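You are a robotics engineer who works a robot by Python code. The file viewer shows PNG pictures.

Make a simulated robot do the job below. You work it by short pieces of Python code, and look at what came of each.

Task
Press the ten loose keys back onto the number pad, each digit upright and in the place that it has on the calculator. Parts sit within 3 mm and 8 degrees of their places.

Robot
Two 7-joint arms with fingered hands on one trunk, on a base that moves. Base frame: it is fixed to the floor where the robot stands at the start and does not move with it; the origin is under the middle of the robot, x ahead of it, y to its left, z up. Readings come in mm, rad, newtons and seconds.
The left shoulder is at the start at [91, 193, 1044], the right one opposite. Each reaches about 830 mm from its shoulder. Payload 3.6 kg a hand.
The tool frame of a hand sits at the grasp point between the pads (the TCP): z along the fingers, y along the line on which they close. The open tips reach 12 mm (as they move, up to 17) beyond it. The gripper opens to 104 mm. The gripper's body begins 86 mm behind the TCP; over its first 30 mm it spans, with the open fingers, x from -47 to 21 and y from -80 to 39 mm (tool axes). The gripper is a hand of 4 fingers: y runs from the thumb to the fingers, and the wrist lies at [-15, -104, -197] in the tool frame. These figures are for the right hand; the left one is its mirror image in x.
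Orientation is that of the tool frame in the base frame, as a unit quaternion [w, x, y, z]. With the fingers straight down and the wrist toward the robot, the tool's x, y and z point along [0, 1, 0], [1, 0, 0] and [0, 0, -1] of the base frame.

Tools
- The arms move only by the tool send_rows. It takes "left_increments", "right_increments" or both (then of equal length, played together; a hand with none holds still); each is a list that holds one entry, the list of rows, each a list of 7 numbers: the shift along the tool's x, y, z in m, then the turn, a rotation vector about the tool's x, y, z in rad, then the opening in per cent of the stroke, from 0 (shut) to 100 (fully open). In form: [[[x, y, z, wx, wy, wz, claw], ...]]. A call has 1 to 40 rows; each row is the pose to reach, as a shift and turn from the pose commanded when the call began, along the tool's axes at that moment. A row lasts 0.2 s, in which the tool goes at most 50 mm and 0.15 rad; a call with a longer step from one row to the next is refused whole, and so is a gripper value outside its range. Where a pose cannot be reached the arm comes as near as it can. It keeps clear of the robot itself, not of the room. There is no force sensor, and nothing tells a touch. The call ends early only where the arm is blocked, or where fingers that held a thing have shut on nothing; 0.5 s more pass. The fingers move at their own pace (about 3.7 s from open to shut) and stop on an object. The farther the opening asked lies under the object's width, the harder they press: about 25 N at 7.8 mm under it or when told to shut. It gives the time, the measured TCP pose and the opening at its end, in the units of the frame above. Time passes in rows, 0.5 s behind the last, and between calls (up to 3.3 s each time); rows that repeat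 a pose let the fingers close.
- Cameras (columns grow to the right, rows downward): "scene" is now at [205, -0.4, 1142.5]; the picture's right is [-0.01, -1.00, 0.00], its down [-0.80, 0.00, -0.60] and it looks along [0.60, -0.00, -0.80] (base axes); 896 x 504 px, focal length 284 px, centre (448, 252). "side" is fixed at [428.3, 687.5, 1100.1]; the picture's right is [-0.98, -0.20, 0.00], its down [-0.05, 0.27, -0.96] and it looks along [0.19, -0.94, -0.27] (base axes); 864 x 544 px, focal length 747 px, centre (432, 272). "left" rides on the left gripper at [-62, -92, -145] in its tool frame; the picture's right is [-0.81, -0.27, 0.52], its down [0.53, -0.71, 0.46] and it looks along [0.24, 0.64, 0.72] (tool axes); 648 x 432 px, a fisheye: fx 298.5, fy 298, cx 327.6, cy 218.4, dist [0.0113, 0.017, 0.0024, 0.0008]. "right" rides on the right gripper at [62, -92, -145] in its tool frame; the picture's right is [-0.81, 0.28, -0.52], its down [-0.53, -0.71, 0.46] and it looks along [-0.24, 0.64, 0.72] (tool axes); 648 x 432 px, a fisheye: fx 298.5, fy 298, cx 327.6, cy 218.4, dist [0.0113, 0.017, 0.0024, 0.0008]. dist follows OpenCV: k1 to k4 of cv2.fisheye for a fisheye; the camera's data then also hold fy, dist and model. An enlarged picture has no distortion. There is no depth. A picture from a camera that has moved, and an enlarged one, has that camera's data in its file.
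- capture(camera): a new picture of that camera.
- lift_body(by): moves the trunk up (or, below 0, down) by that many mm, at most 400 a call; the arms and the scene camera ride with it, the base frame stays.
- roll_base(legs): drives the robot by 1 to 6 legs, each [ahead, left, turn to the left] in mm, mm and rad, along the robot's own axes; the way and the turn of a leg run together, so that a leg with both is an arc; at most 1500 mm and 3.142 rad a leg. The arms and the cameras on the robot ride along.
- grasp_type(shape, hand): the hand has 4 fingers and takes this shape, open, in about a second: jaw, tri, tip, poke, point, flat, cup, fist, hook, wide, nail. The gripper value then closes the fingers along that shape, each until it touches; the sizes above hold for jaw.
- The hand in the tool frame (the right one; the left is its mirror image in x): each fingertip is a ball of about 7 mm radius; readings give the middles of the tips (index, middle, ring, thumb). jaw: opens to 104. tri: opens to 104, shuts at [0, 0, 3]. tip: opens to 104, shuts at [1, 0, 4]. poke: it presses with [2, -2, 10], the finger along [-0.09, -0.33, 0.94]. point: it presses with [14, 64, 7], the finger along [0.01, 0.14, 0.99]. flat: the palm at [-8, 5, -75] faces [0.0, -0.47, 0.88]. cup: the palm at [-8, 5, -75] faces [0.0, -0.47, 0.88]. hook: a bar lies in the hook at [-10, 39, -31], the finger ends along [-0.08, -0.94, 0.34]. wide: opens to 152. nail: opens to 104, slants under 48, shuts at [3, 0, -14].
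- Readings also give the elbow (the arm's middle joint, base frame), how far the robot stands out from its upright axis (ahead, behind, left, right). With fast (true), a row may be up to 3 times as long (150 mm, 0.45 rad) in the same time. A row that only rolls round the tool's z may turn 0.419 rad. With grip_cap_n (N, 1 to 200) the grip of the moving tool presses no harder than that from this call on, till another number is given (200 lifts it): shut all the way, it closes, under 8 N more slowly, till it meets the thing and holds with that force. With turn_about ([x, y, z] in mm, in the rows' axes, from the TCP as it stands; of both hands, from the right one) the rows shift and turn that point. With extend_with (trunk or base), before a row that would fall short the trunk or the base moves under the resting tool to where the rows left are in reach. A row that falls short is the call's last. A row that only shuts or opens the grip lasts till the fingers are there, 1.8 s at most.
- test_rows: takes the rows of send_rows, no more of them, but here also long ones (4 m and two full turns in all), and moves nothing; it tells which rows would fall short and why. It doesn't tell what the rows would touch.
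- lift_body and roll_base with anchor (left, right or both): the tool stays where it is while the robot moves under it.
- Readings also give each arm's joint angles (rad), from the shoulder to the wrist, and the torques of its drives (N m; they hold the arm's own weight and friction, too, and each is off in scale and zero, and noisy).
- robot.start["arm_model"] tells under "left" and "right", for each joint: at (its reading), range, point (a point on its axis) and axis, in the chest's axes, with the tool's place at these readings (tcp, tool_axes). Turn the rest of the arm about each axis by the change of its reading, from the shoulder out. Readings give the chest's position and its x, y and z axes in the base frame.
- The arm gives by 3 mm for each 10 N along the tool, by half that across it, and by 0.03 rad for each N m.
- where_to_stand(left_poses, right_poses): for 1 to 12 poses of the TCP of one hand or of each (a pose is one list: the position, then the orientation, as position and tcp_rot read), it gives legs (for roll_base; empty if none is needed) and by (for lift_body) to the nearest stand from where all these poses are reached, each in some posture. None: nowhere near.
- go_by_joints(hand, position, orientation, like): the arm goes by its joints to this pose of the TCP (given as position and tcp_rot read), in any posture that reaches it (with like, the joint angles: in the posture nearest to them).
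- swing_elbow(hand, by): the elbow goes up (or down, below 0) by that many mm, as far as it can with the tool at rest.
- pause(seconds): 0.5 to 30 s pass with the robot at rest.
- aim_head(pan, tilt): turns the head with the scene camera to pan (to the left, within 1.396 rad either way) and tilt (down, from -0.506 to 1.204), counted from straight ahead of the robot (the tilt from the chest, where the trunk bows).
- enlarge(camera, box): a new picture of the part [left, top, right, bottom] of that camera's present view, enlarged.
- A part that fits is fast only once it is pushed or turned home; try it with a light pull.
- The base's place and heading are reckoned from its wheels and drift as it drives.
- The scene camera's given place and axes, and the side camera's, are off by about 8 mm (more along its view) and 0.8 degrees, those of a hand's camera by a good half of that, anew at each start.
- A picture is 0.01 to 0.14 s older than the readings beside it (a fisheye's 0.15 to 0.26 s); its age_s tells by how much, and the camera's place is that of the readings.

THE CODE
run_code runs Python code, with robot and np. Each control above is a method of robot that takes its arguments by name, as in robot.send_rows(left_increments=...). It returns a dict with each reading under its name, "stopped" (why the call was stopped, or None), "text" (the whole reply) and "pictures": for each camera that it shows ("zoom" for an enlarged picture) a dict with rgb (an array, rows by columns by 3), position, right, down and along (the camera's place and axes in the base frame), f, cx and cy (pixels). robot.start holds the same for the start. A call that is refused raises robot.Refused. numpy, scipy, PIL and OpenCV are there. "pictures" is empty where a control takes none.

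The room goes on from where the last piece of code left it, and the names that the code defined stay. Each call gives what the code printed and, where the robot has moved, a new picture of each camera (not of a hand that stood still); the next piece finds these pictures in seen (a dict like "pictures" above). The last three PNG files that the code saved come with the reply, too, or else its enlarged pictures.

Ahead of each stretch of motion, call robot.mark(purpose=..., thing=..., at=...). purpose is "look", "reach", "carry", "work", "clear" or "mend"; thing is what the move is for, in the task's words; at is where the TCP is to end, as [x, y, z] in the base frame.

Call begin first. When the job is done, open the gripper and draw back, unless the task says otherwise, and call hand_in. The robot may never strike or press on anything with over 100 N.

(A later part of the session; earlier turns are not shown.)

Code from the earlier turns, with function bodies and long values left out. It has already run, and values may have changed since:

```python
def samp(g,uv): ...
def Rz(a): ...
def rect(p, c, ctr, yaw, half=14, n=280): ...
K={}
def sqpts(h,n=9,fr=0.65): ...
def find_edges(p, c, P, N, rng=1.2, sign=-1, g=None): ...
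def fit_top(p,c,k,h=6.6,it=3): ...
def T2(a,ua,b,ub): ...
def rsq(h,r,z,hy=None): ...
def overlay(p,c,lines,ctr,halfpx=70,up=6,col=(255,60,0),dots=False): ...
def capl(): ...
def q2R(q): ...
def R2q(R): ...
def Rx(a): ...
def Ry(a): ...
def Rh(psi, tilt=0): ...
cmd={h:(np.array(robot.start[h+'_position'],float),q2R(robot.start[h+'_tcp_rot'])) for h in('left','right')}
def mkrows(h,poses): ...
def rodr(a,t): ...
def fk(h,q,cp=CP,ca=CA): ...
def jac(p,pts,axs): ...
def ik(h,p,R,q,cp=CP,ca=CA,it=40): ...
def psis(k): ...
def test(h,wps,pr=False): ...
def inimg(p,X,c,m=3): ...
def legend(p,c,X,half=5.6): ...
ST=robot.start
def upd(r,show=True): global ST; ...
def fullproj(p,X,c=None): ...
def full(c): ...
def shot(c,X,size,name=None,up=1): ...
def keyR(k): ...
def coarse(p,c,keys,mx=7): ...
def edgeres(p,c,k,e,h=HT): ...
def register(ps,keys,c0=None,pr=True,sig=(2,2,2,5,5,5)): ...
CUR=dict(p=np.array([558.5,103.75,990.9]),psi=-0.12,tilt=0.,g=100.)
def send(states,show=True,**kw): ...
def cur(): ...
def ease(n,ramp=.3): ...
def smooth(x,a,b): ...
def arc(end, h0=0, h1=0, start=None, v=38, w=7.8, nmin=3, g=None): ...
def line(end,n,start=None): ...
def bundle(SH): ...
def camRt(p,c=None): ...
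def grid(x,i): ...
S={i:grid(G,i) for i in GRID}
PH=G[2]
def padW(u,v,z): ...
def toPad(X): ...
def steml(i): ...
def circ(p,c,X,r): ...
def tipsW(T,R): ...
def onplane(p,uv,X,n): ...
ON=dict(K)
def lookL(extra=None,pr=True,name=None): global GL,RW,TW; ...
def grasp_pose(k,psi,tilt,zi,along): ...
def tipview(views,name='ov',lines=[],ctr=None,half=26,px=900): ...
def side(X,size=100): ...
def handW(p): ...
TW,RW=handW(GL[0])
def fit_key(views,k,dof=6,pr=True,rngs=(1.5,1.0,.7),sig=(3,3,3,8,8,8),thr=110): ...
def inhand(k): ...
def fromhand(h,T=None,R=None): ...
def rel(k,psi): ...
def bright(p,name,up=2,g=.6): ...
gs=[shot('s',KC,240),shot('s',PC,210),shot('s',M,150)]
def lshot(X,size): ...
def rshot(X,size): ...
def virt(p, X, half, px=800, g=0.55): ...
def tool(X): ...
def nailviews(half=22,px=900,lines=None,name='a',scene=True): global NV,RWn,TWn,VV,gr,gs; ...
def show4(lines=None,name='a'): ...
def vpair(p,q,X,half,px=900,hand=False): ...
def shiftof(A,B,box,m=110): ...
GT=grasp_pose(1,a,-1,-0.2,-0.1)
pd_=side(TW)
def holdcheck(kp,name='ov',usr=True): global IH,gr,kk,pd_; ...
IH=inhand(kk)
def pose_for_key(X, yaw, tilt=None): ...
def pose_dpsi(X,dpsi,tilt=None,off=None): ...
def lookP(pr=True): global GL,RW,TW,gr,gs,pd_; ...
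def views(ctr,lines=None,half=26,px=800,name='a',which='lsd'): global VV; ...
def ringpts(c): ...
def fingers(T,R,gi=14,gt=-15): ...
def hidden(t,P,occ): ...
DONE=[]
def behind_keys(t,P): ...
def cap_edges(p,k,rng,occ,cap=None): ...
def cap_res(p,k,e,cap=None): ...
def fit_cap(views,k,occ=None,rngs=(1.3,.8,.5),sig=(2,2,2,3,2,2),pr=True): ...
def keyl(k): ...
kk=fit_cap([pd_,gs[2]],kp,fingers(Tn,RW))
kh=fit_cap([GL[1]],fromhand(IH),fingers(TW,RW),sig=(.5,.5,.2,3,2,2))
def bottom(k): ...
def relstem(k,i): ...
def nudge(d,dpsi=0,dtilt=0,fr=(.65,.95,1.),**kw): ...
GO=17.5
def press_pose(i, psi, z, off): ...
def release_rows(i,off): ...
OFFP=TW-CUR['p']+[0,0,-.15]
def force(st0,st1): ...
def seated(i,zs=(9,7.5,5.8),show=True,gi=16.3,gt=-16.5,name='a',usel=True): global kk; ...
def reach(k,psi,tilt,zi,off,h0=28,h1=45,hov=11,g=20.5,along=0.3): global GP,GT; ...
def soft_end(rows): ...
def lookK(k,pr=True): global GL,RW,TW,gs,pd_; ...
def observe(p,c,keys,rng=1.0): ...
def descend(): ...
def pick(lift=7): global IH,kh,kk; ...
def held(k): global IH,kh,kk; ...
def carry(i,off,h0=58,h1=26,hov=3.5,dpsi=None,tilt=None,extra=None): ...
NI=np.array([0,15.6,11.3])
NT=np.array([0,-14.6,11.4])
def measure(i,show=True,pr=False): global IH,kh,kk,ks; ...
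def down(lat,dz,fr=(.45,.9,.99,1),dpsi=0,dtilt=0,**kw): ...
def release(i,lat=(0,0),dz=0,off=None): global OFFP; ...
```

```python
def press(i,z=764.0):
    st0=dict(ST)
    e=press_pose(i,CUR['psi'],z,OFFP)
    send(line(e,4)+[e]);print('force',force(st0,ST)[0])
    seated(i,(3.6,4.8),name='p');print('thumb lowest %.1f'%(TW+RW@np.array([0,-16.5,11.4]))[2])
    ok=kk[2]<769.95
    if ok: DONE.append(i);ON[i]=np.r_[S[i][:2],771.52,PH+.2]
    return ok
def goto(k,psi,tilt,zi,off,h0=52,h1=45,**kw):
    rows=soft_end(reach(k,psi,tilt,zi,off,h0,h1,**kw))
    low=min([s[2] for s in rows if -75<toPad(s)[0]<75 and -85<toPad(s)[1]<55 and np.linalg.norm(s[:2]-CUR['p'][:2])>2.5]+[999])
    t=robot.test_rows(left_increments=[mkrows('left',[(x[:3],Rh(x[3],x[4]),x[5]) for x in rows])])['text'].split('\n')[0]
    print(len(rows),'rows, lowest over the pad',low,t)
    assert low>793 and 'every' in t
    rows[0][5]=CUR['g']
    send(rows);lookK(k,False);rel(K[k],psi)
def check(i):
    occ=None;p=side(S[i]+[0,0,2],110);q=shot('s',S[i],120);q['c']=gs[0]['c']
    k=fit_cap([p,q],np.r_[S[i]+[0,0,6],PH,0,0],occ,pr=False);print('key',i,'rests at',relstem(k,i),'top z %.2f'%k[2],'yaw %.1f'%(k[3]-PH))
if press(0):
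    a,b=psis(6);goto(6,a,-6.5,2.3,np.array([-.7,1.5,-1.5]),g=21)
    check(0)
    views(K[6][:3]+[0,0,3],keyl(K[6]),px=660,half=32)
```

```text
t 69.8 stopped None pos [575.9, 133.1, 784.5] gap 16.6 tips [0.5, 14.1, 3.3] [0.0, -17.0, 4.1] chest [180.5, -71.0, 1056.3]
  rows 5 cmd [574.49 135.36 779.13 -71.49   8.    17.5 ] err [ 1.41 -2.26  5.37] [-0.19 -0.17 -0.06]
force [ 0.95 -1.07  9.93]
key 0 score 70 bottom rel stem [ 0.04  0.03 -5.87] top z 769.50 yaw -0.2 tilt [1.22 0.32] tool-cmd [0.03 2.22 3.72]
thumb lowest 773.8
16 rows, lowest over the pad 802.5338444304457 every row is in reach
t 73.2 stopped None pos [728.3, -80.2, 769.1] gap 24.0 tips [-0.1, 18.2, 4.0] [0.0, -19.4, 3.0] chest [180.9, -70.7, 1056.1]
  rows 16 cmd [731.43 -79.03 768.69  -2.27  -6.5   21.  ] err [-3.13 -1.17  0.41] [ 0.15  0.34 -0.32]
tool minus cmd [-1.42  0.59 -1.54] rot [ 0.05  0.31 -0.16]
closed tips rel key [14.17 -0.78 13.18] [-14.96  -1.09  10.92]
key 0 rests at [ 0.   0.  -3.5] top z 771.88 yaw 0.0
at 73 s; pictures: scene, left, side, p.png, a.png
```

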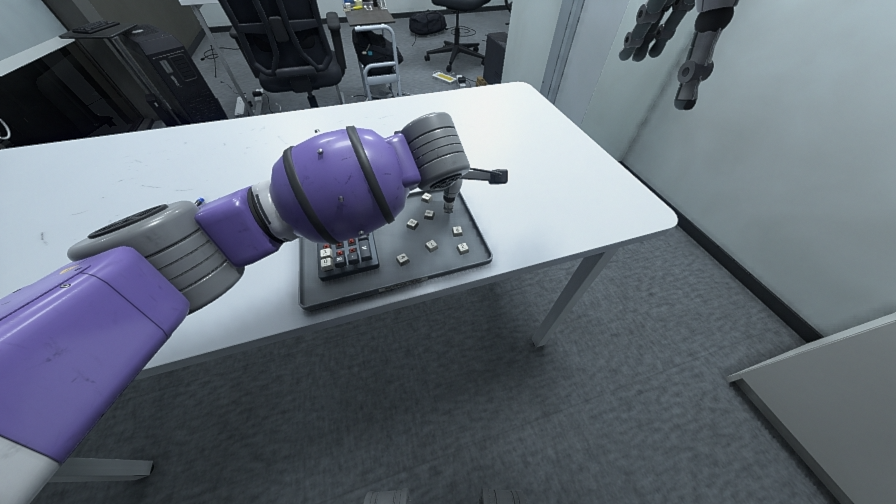

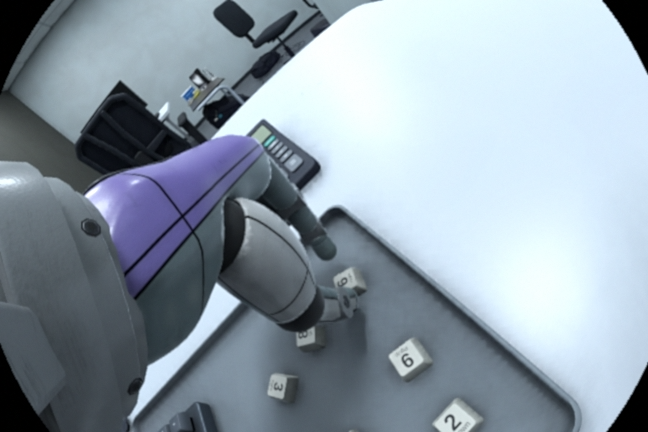

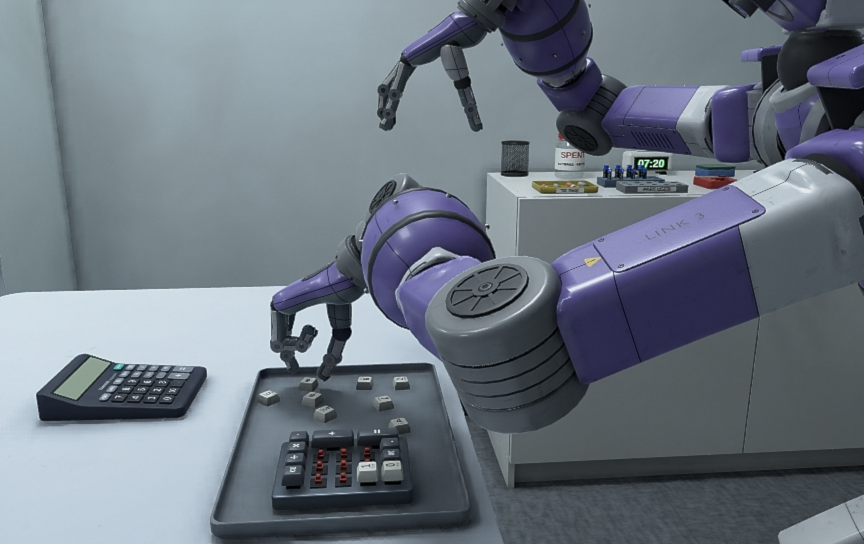

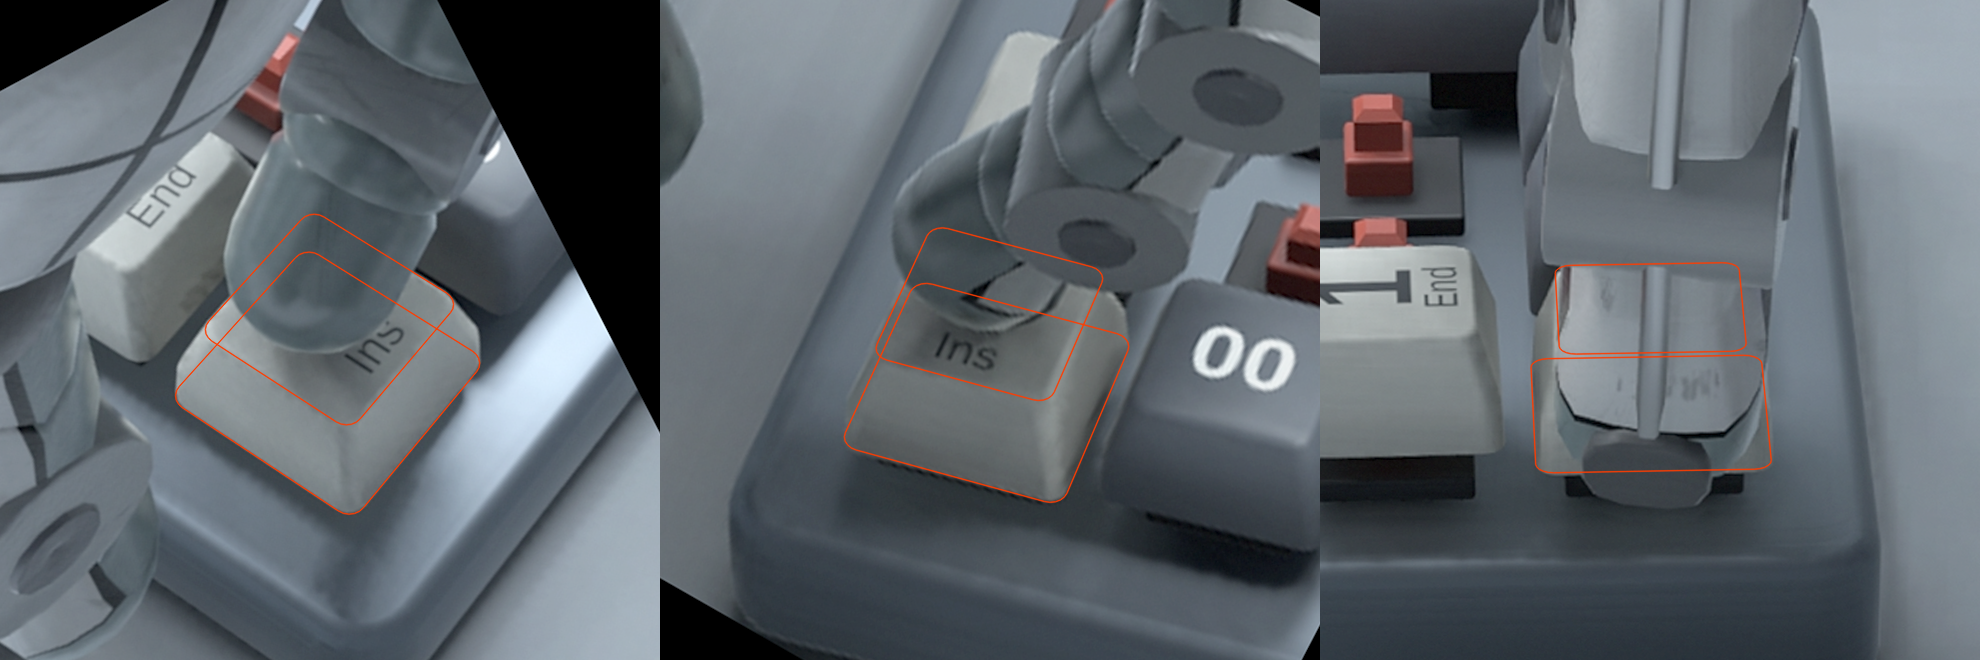

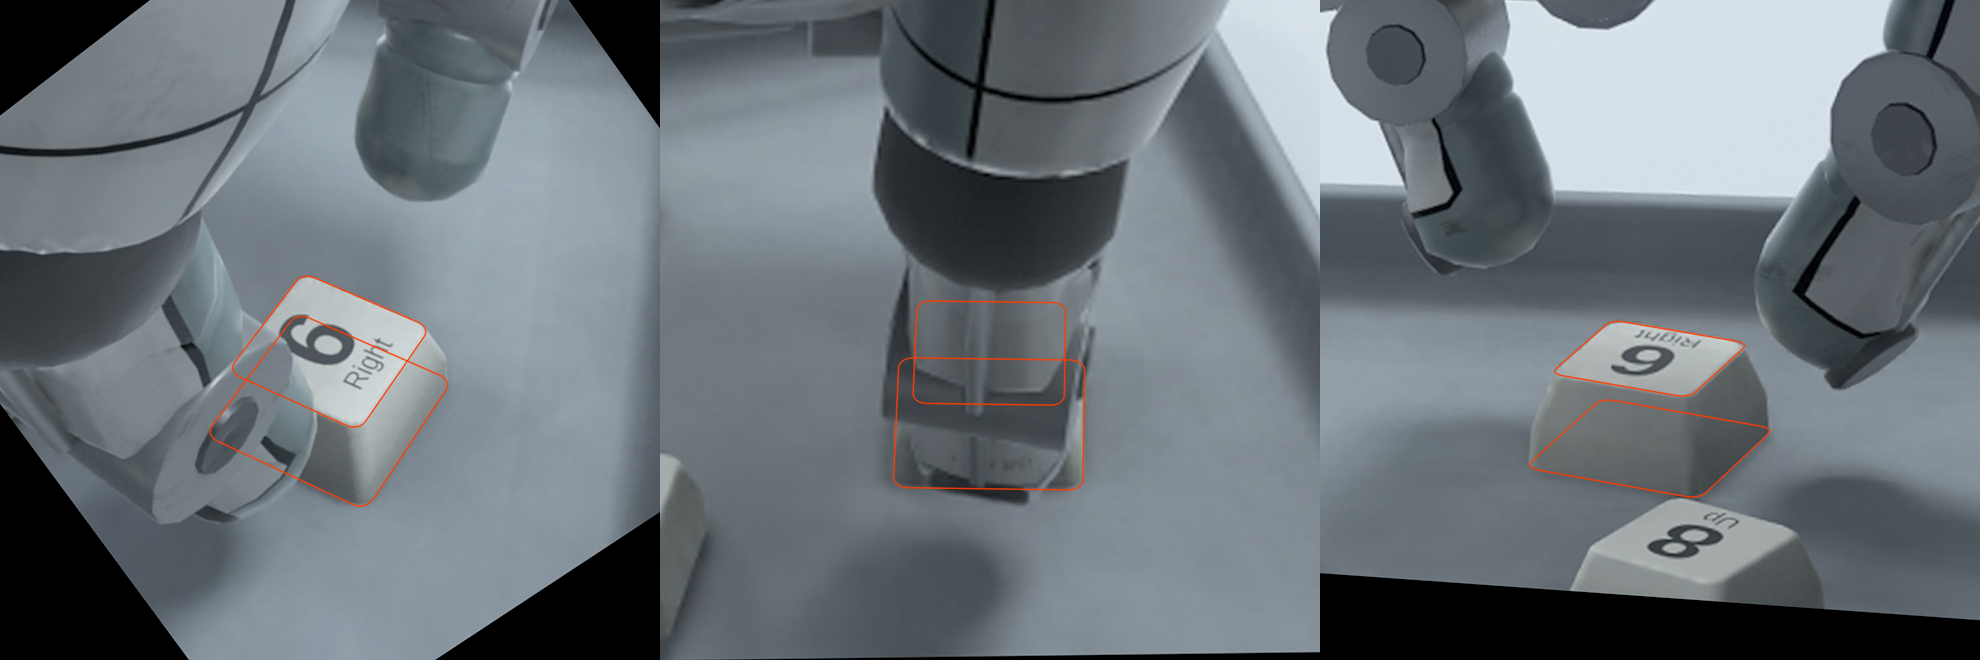

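```python
def check(i):
    global DONE
    keep=list(DONE);DONE=[j for j in DONE if j!=i]
    try:
        p=side(S[i]+[0,0,2],110);q=shot('s',S[i],120);q['c']=gs[0]['c']
        k=fit_cap([p,q],np.r_[S[i]+[0,0,6.1],PH,0,0],None,pr=True,sig=(.3,.3,2,2,1,1));print('key',i,'rests at',relstem(k,i),'top z %.2f'%k[2],'yaw %.1f'%(k[3]-PH))
    finally: DONE=keep
    return k
check(0);check(1)
r=descend();lookK(6,False);rel(K[6],a)
if np.abs(GT-TW).max()<1.2: pick()
```

```text
cap [578.87 123.06 771.49  16.64  -0.21   0.24] n [87, 91] res 0.24
key 0 rests at [-0.03  0.02 -3.89] top z 771.49 yaw -0.3
cap [599.11 129.18 771.45  17.3   -0.43   0.27] n [84, 69] res 0.34
key 1 rests at [ 0.02 -0.07 -3.93] top z 771.45 yaw 0.3
t 74.3 stopped None pos [730.0, -78.6, 758.2] gap 24.0 tips [-0.1, 18.2, 4.0] [0.0, -19.4, 3.0] chest [180.7, -70.6, 1056.1]
  rows 5 cmd [732.15 -78.12 757.73  -2.27  -6.5   21.  ] err [-2.15 -0.48  0.47] [ 0.07  0.26 -0.33]
tool minus cmd [-1.27  1.09 -1.78] rot [ 0.05  0.23 -0.19]
closed tips rel key [14.98  0.65  2.01] [-14.15   0.35  -0.29]
t 85.8 stopped None pos [730.3, -78.6, 765.1] gap 7.1 tips [-0.9, 10.0, 4.1] [0.1, -10.4, 2.9] chest [181.0, -70.7, 1056.1]
  rows 7 cmd [732.   -78.61 765.21  -2.27  -6.5    0.  ] err [-1.7   0.01 -0.11] [ 0.15  0.34 -0.32]
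tool minus cmd [-1.57  1.39 -2.18] rot [ 0.03  0.26 -0.21]
planned in hand [-0.   -0.4   4.51]
score 9 key [729.21 -76.16 757.72  89.14  -5.47   1.84] in hand [ 1.02 -1.83  5.15]
closed tips rel key [16.2  -0.88  3.03] [-12.93  -1.17   0.75]
at 86 s; pictures: scene, left, side, a.png
```

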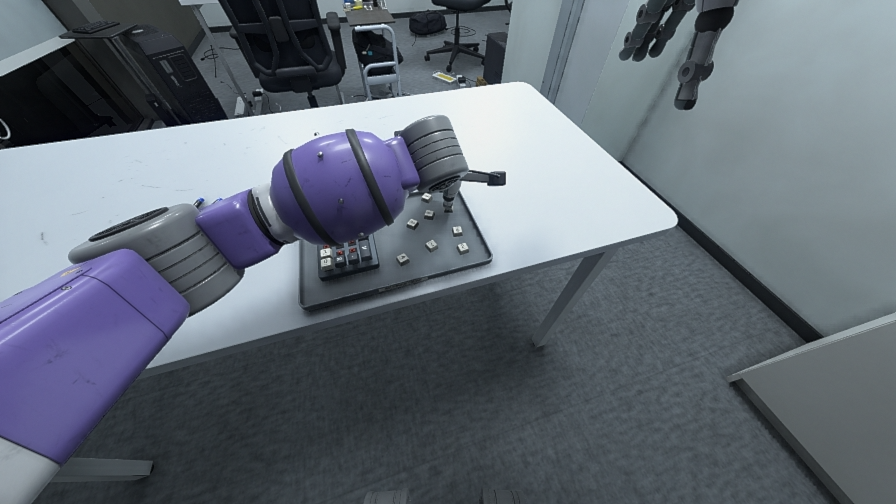

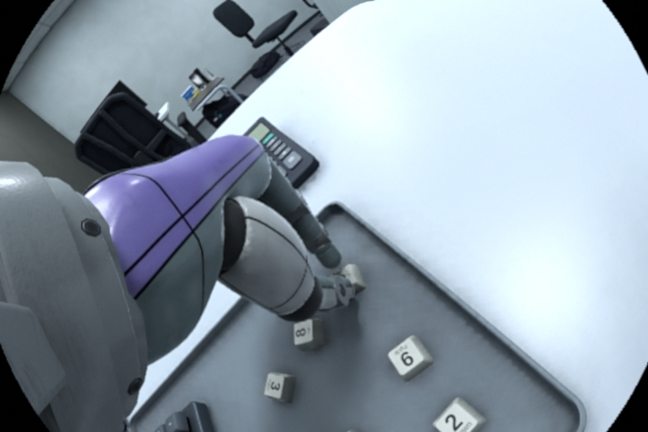

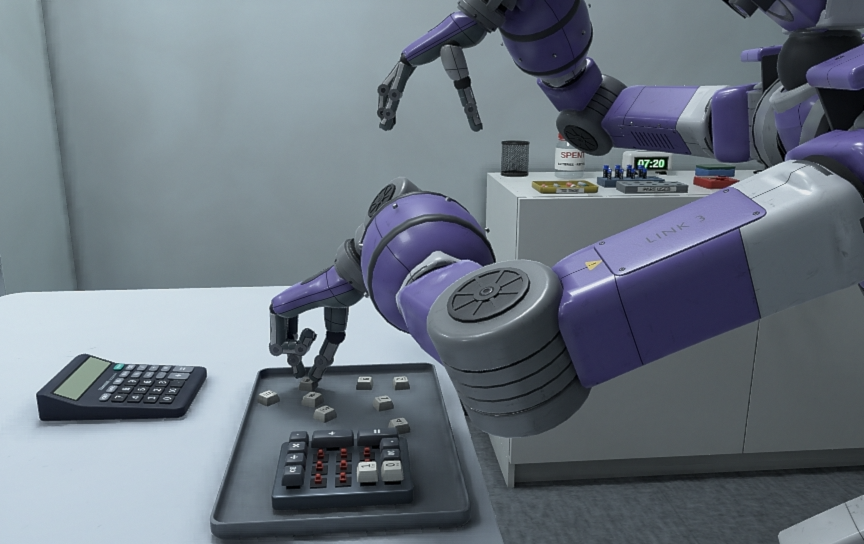

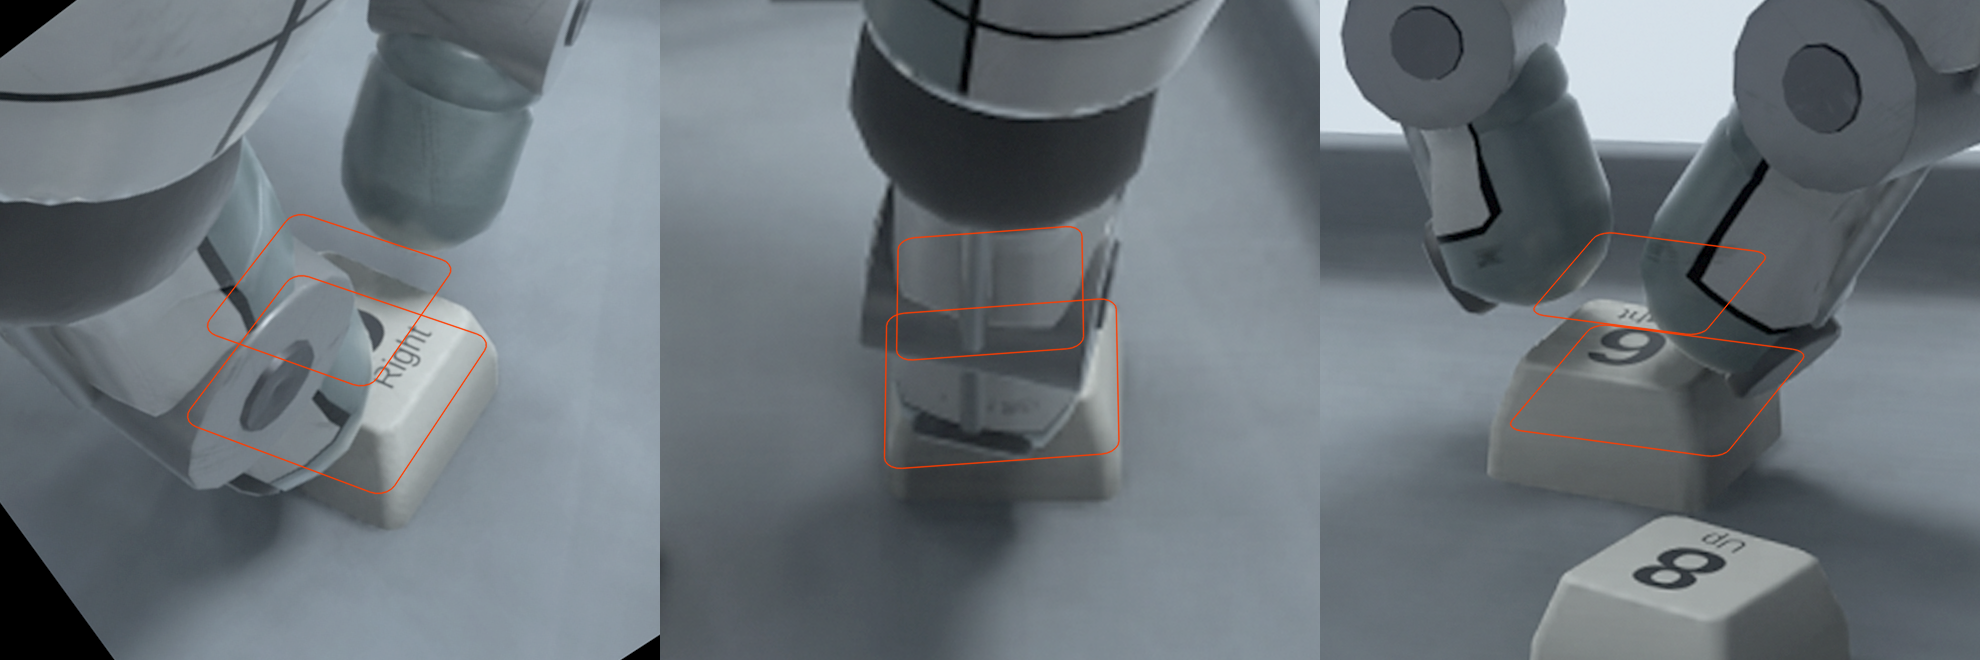

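```python
def refind(k,k0=None):
    occ=fingers(TW,RW,10,-10);vs=[GL[1],pd_,gs[2]];best=None;k0=K[k] if k0 is None else k0
    for dx in(0,-1.5,1.5):
        for dy in(0,-1.5,1.5):
            x=fit_cap(vs,k0+[dx,dy,0,0],occ,pr=False,sig=(2,2,.05,4,.05,.05))
            sc=sum((np.abs(cap_res(p,x,e))<.6).sum() for p in vs for e in [cap_edges(p,x,.6,occ)] if len(e[0]))
            if best is None or sc>best[0]: best=(sc,x)
    print('found',best,best[1][:4]-K[k]);K[k]=np.r_[best[1][:2],751.66,best[1][3]];ON[k]=K[k]
refind(6)
a,b=psis(6);GT=grasp_pose(6,a,-4.5,1.1,0.1);GP=(6,a,-4.5,20.5)
robot.mark(purpose='mend',thing='key 6',at=[float(v) for v in GT])
s=cur();s[5]=20.5;e=np.r_[GT-np.array([-1.3,1.2,-1.75]),a,-4.5,20.5]
r=send([s]+[s+(e-s)*f for f in(.4,.85,.99,1)])
lookK(6,False);rel(K[6],a)
views(K[6][:3]-[0,0,2],keyl(K[6]),px=660,half=28)
```

```text
found (np.int64(38), array([730.98, -77.49, 751.66,  87.06,  -0.01,  -0.  ])) [ 0.16  0.03 -0.   -0.68]
t 87.5 stopped None pos [730.0, -79.6, 758.5] gap 21.1 tips [-0.2, 16.2, 4.0] [-0.3, -18.8, 3.1] chest [180.7, -70.6, 1056.1]
  rows 5 cmd [732.11 -78.69 757.25  -2.94  -4.5   20.5 ] err [-2.11 -0.91  1.25] [ 0.13  0.12 -0.22]
tool minus cmd [-1.1   1.09 -1.12] rot [ 0.05 -0.38 -0.02]
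closed tips rel key [14.91  0.09  1.83] [-14.26  -0.29   0.24]
at 88 s; pictures: scene, left, side, a.png
```

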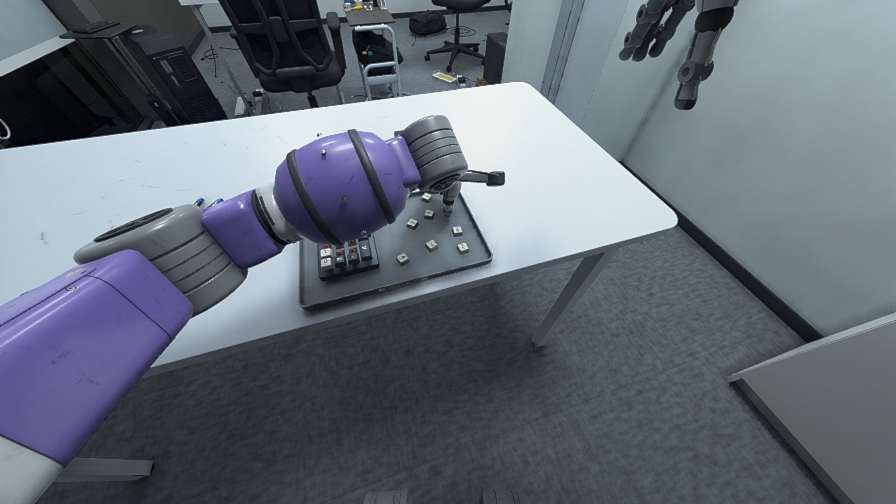

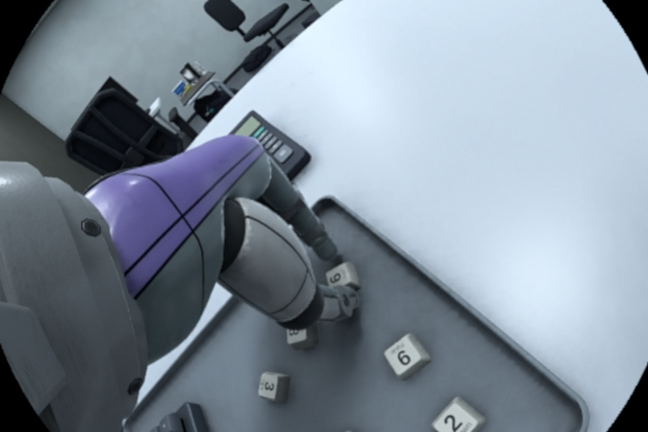

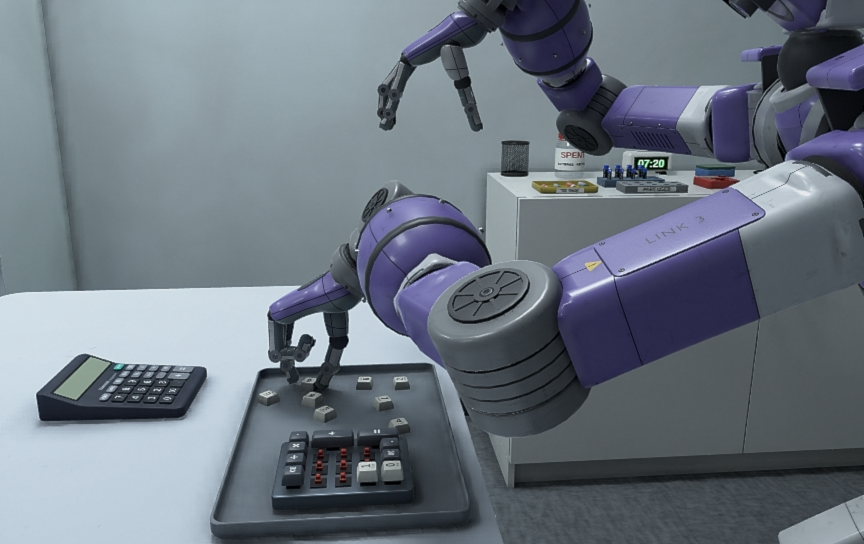

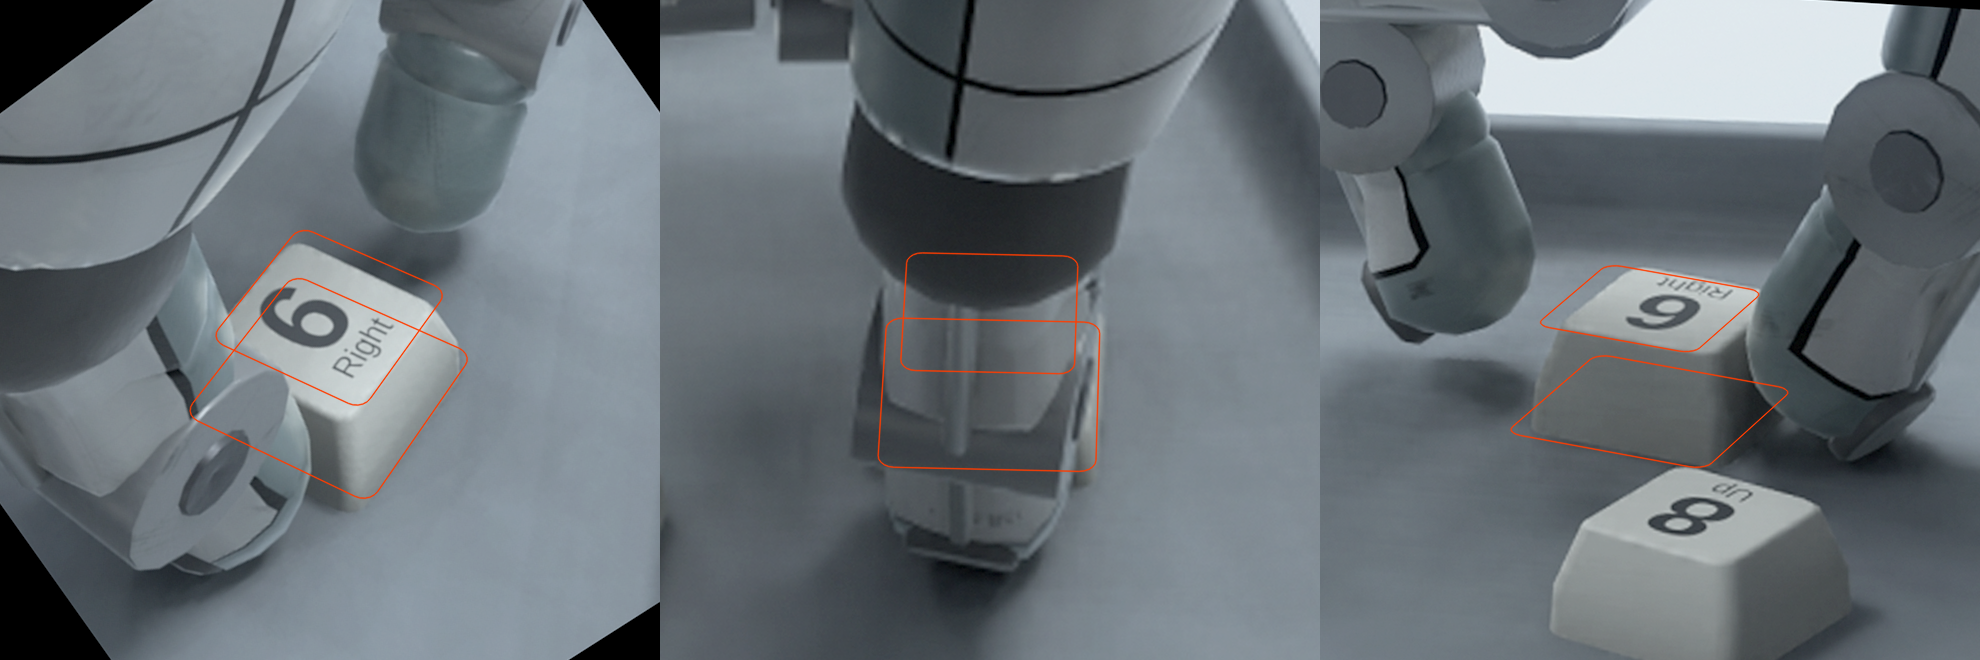

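```python
ON.pop(6);lookK(6,False);refind(6)
GT=grasp_pose(6,a,-4.5,1.1,0.1);print(psis(6),GT-TW)
pick()
```

```text
tool minus cmd [-1.09  1.08 -1.63] rot [0.04 0.12 0.02]
found (np.int64(30), array([728.98, -77.58, 751.66,  84.14,  -0.01,  -0.01])) [-2.   -0.08 -0.   -2.92]
(np.float64(-5.86176478873918), np.float64(-73.014404009387)) [-2.21  0.04 -0.12]
t 89.8 stopped None pos [728.3, -79.7, 764.2] gap 13.1 tips [-1.6, 12.3, 4.0] [0.2, -14.5, 2.6] chest [180.9, -70.7, 1056.1]
  rows 7 cmd [729.91 -78.65 764.14  -2.94  -4.5    0.  ] err [-1.61 -1.05  0.06] [ 0.13  0.12 -0.22]
tool minus cmd [-1.46  0.81 -3.26] rot [0.   0.08 0.01]
planned in hand [-0.   -0.12  3.84]
score 59 key [729.16 -78.1  757.88  84.55   0.23   0.14] in hand [-0.23  0.49  3.04]
closed tips rel key [14.13  0.43  0.23] [-15.05   0.02  -1.12]
at 90 s; pictures: scene, left, side, a.png
```

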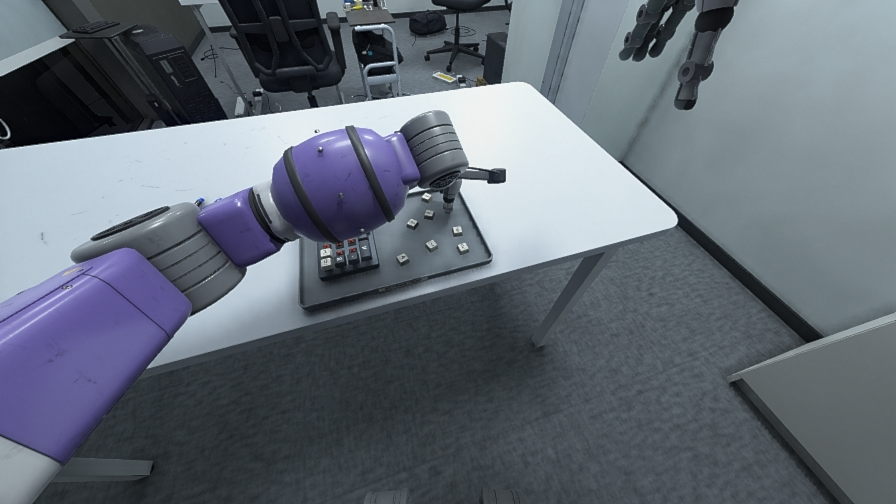

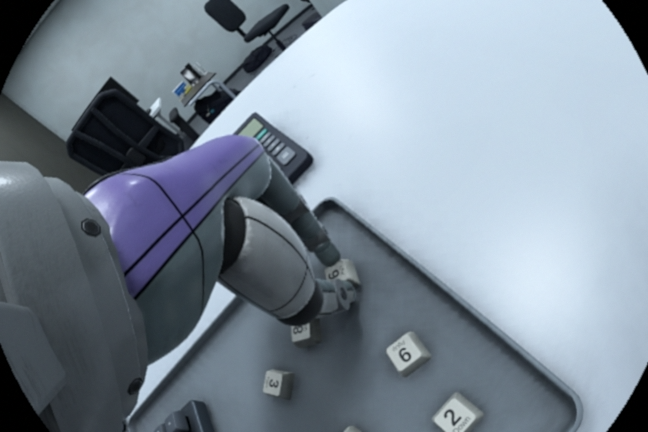

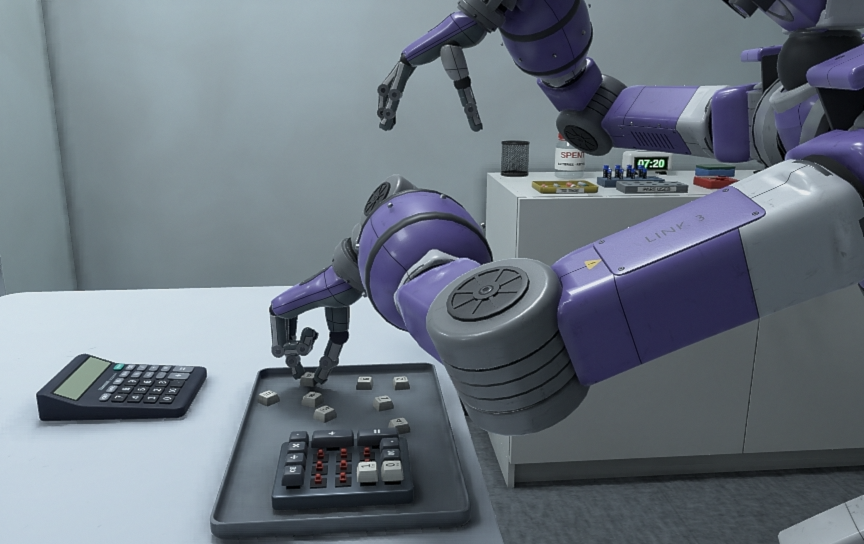

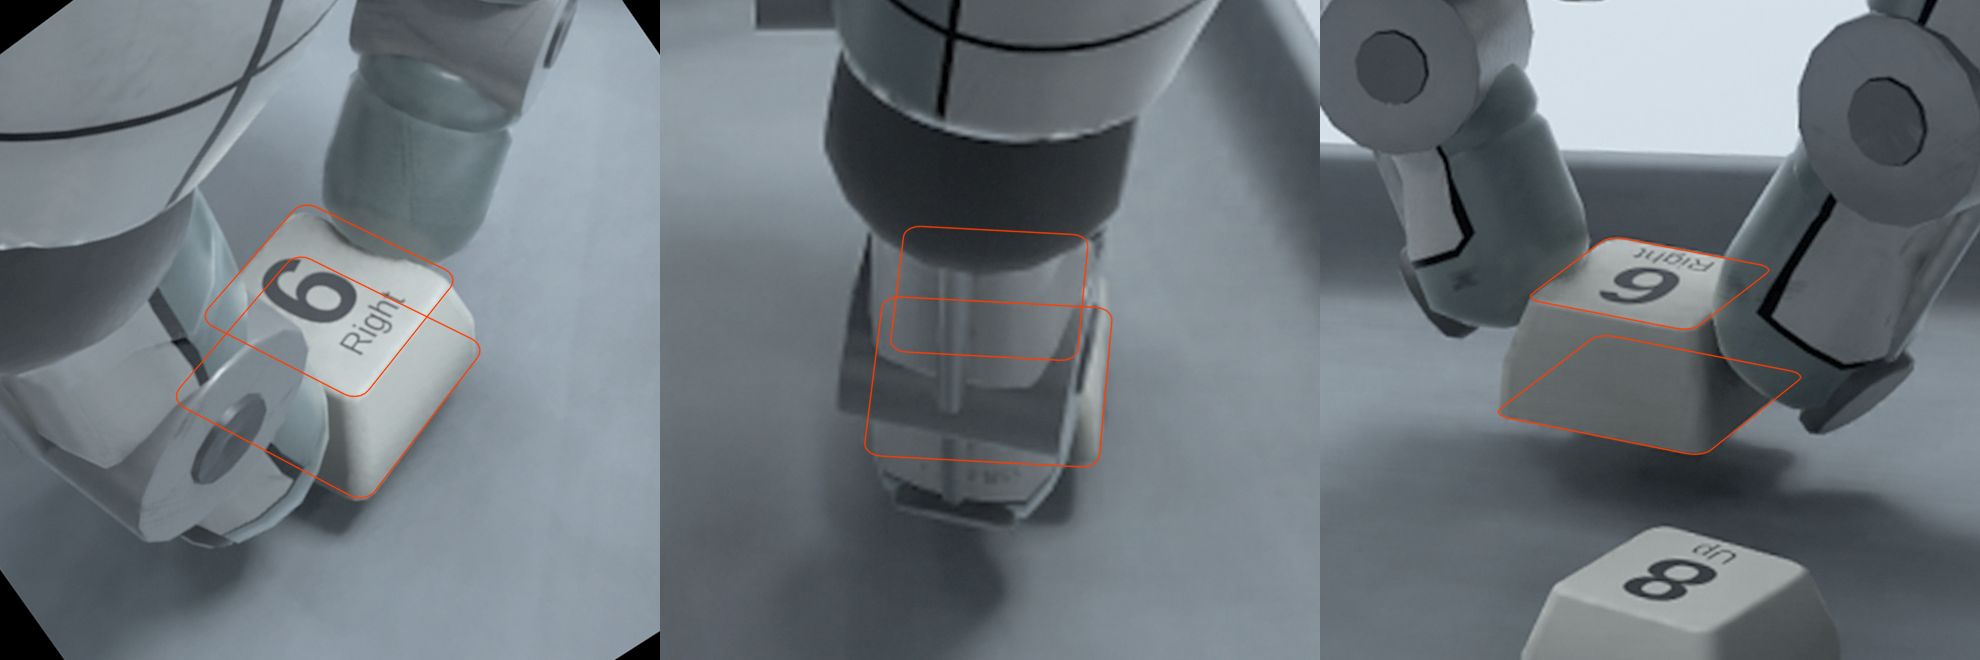

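```python
def rehand(z,y=None,sz=.3):
    global IH,kh
    occ=fingers(TW,RW);best=None
    for dy in(0,-1.2,1.2):
        h=(np.array([IH[0][0],IH[0][1]+dy,z]),IH[1])
        x=fit_cap([GL[1]],fromhand(h),occ,sig=(1,1,sz,3,2,2),pr=False)
        e=cap_edges(GL[1],x,.6,occ);sc=(np.abs(cap_res(GL[1],x,e))<.6).sum()
        if best is None or sc>best[0]: best=(sc,x)
    kh=best[1];IH=inhand(kh);print('in hand',IH[0],kh,best[0])
rehand(4.2)
carry(6,np.array([-.9,2.8,-1.5]),h0=45,h1=40,tilt=-8.5)
```

```text
in hand [0.11 0.48 3.95] [729.23 -77.77 756.98  85.12   0.34  -0.16] 35
15 rows, lowest over the pad 802.5760806150794 every row is in reach
t 93.0 stopped None pos [630.3, 92.5, 784.8] gap 13.2 tips [-1.6, 12.3, 4.0] [0.2, -14.5, 2.6] chest [181.1, -71.9, 1054.8]
  rows 15 cmd [631.67  93.8  784.21 -70.88  -8.5    0.  ] err [-1.37 -1.3   0.59] [0.21 0.19 0.02]
cap [630.55  96.52 779.02  15.7   -5.2   -0.16] n [6, 62] res 0.26
cap [630.24  96.26 779.42  16.86  -4.26   0.31] n [38, 4, 60] res 0.24
tool-cmd [-1.83  3.1  -1.35] in hand [0.3  0.51 3.8 ]
  hand bottom rel stem [-1.02  0.69  3.82] yaw 0.4 tilt (about u, v) [-3.35  1.87]
  fixed bottom rel stem [-0.69  0.88  3.68] yaw -1.3 tilt (about u, v) [-5.02  1.36]
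  all bottom rel stem [-1.09  0.9   4.07] yaw -0.1 tilt (about u, v) [-3.98  1.54]
  lowest z: index 774.0 thumb 769.4
at 93 s; pictures: scene, left, side, a.png
```

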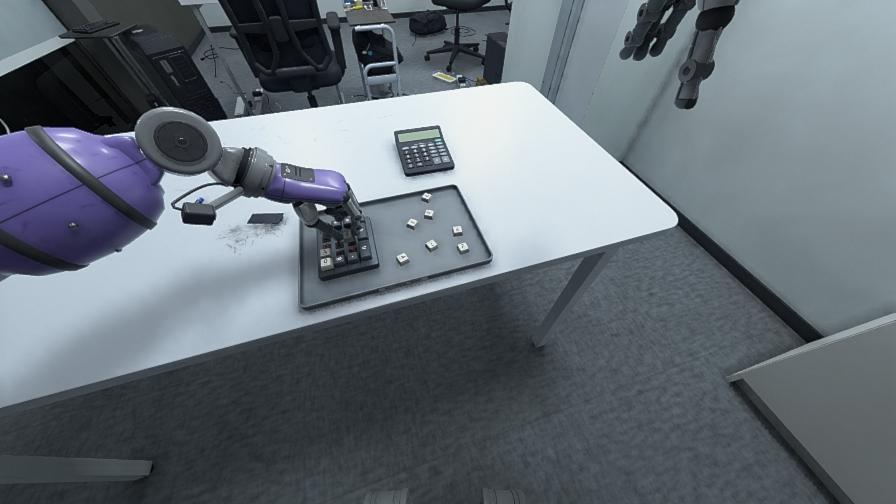

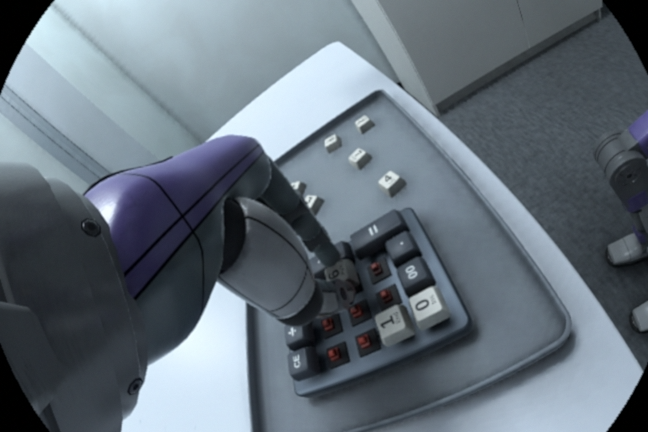

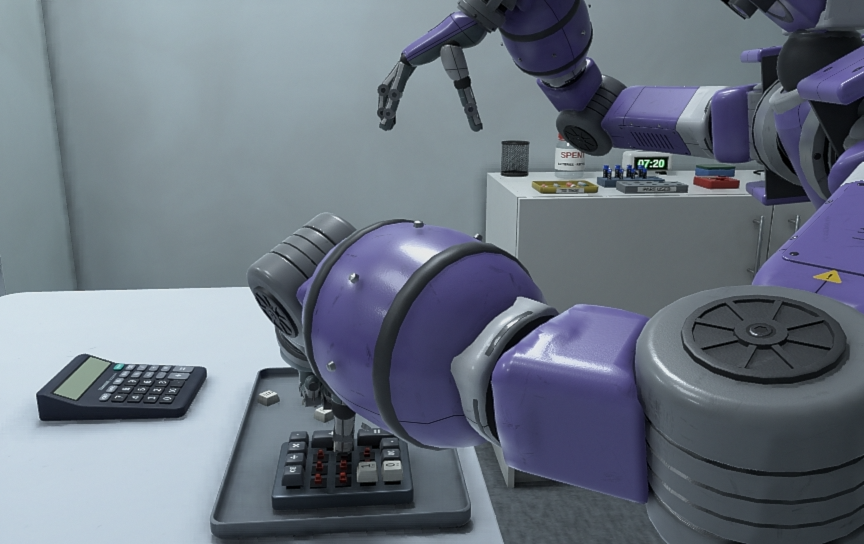

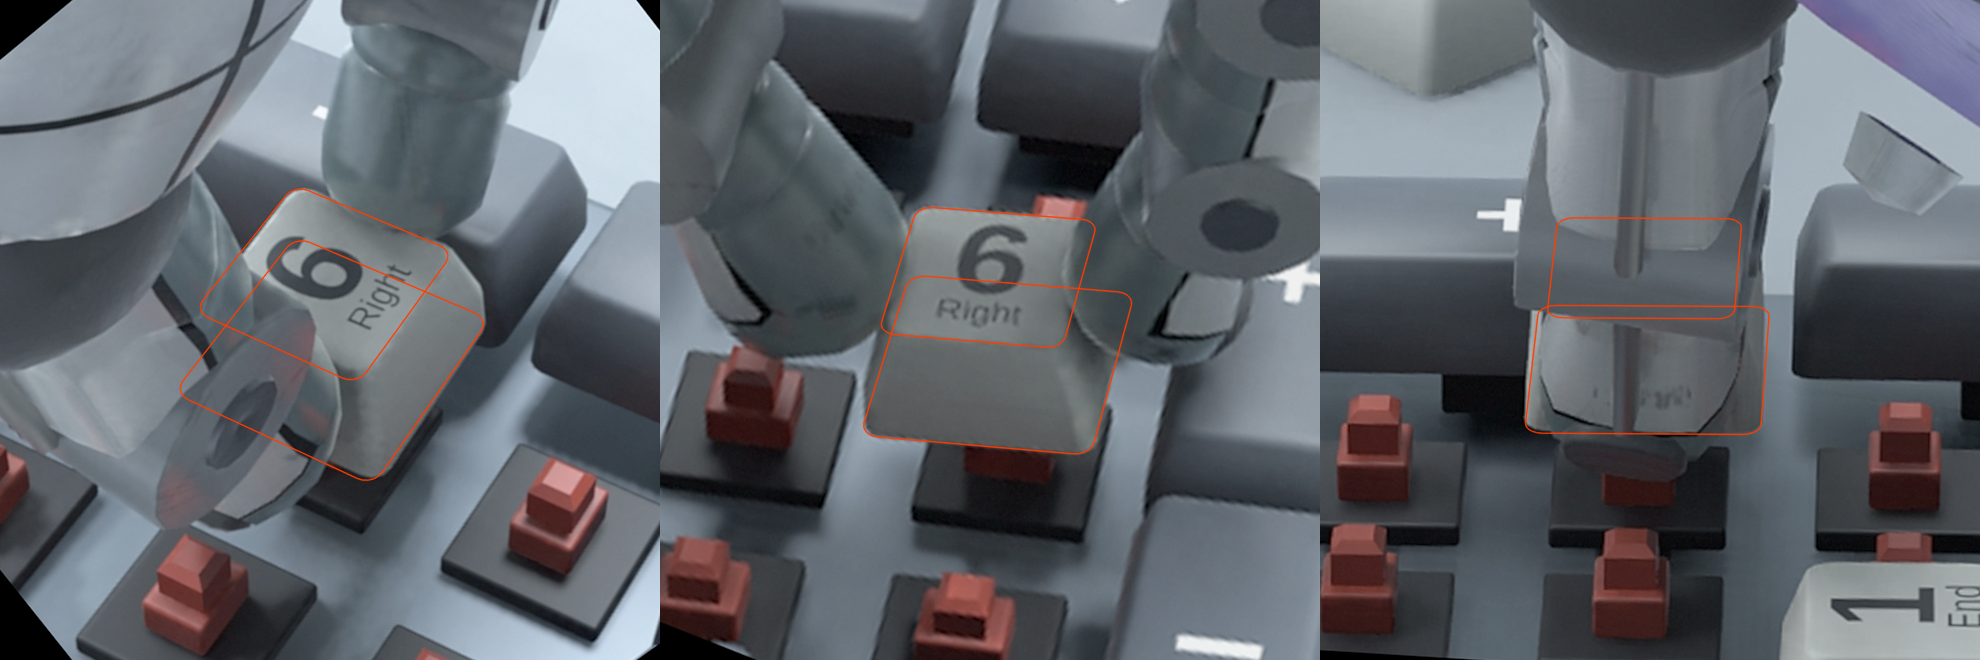

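```python
import inspect
down([0.8,-0.85],2.3); measure(6)
```

```text
t 93.9 stopped None pos [632.1, 92.1, 783.9] gap 13.3 tips [-1.2, 12.4, 5.0] [0.2, -14.5, 2.6] chest [181.0, -72.0, 1054.8]
  rows 4 cmd [632.68  93.22 781.91 -70.88  -8.5    0.  ] err [-0.58 -1.12  1.99] [0.21 0.19 0.02]
cap [631.86  95.46 777.02  16.42  -4.68  -0.03] n [6, 62] res 0.21
cap [631.76  95.44 777.14  16.27  -5.18  -0.15] n [39, 6, 63] res 0.31
tool-cmd [-1.42  2.85 -1.04] in hand [0.25 0.47 3.77]
  hand bottom rel stem [ 0.11 -0.47  1.85] yaw 0.5 tilt (about u, v) [-3.29  1.59]
  fixed bottom rel stem [ 0.26 -0.43  1.67] yaw -0.6 tilt (about u, v) [-4.49  1.34]
  all bottom rel stem [ 0.15 -0.49  1.8 ] yaw -0.7 tilt (about u, v) [-5.    1.37]
  lowest z: index 772.0 thumb 767.5
at 94 s; pictures: scene, side, a.png
```

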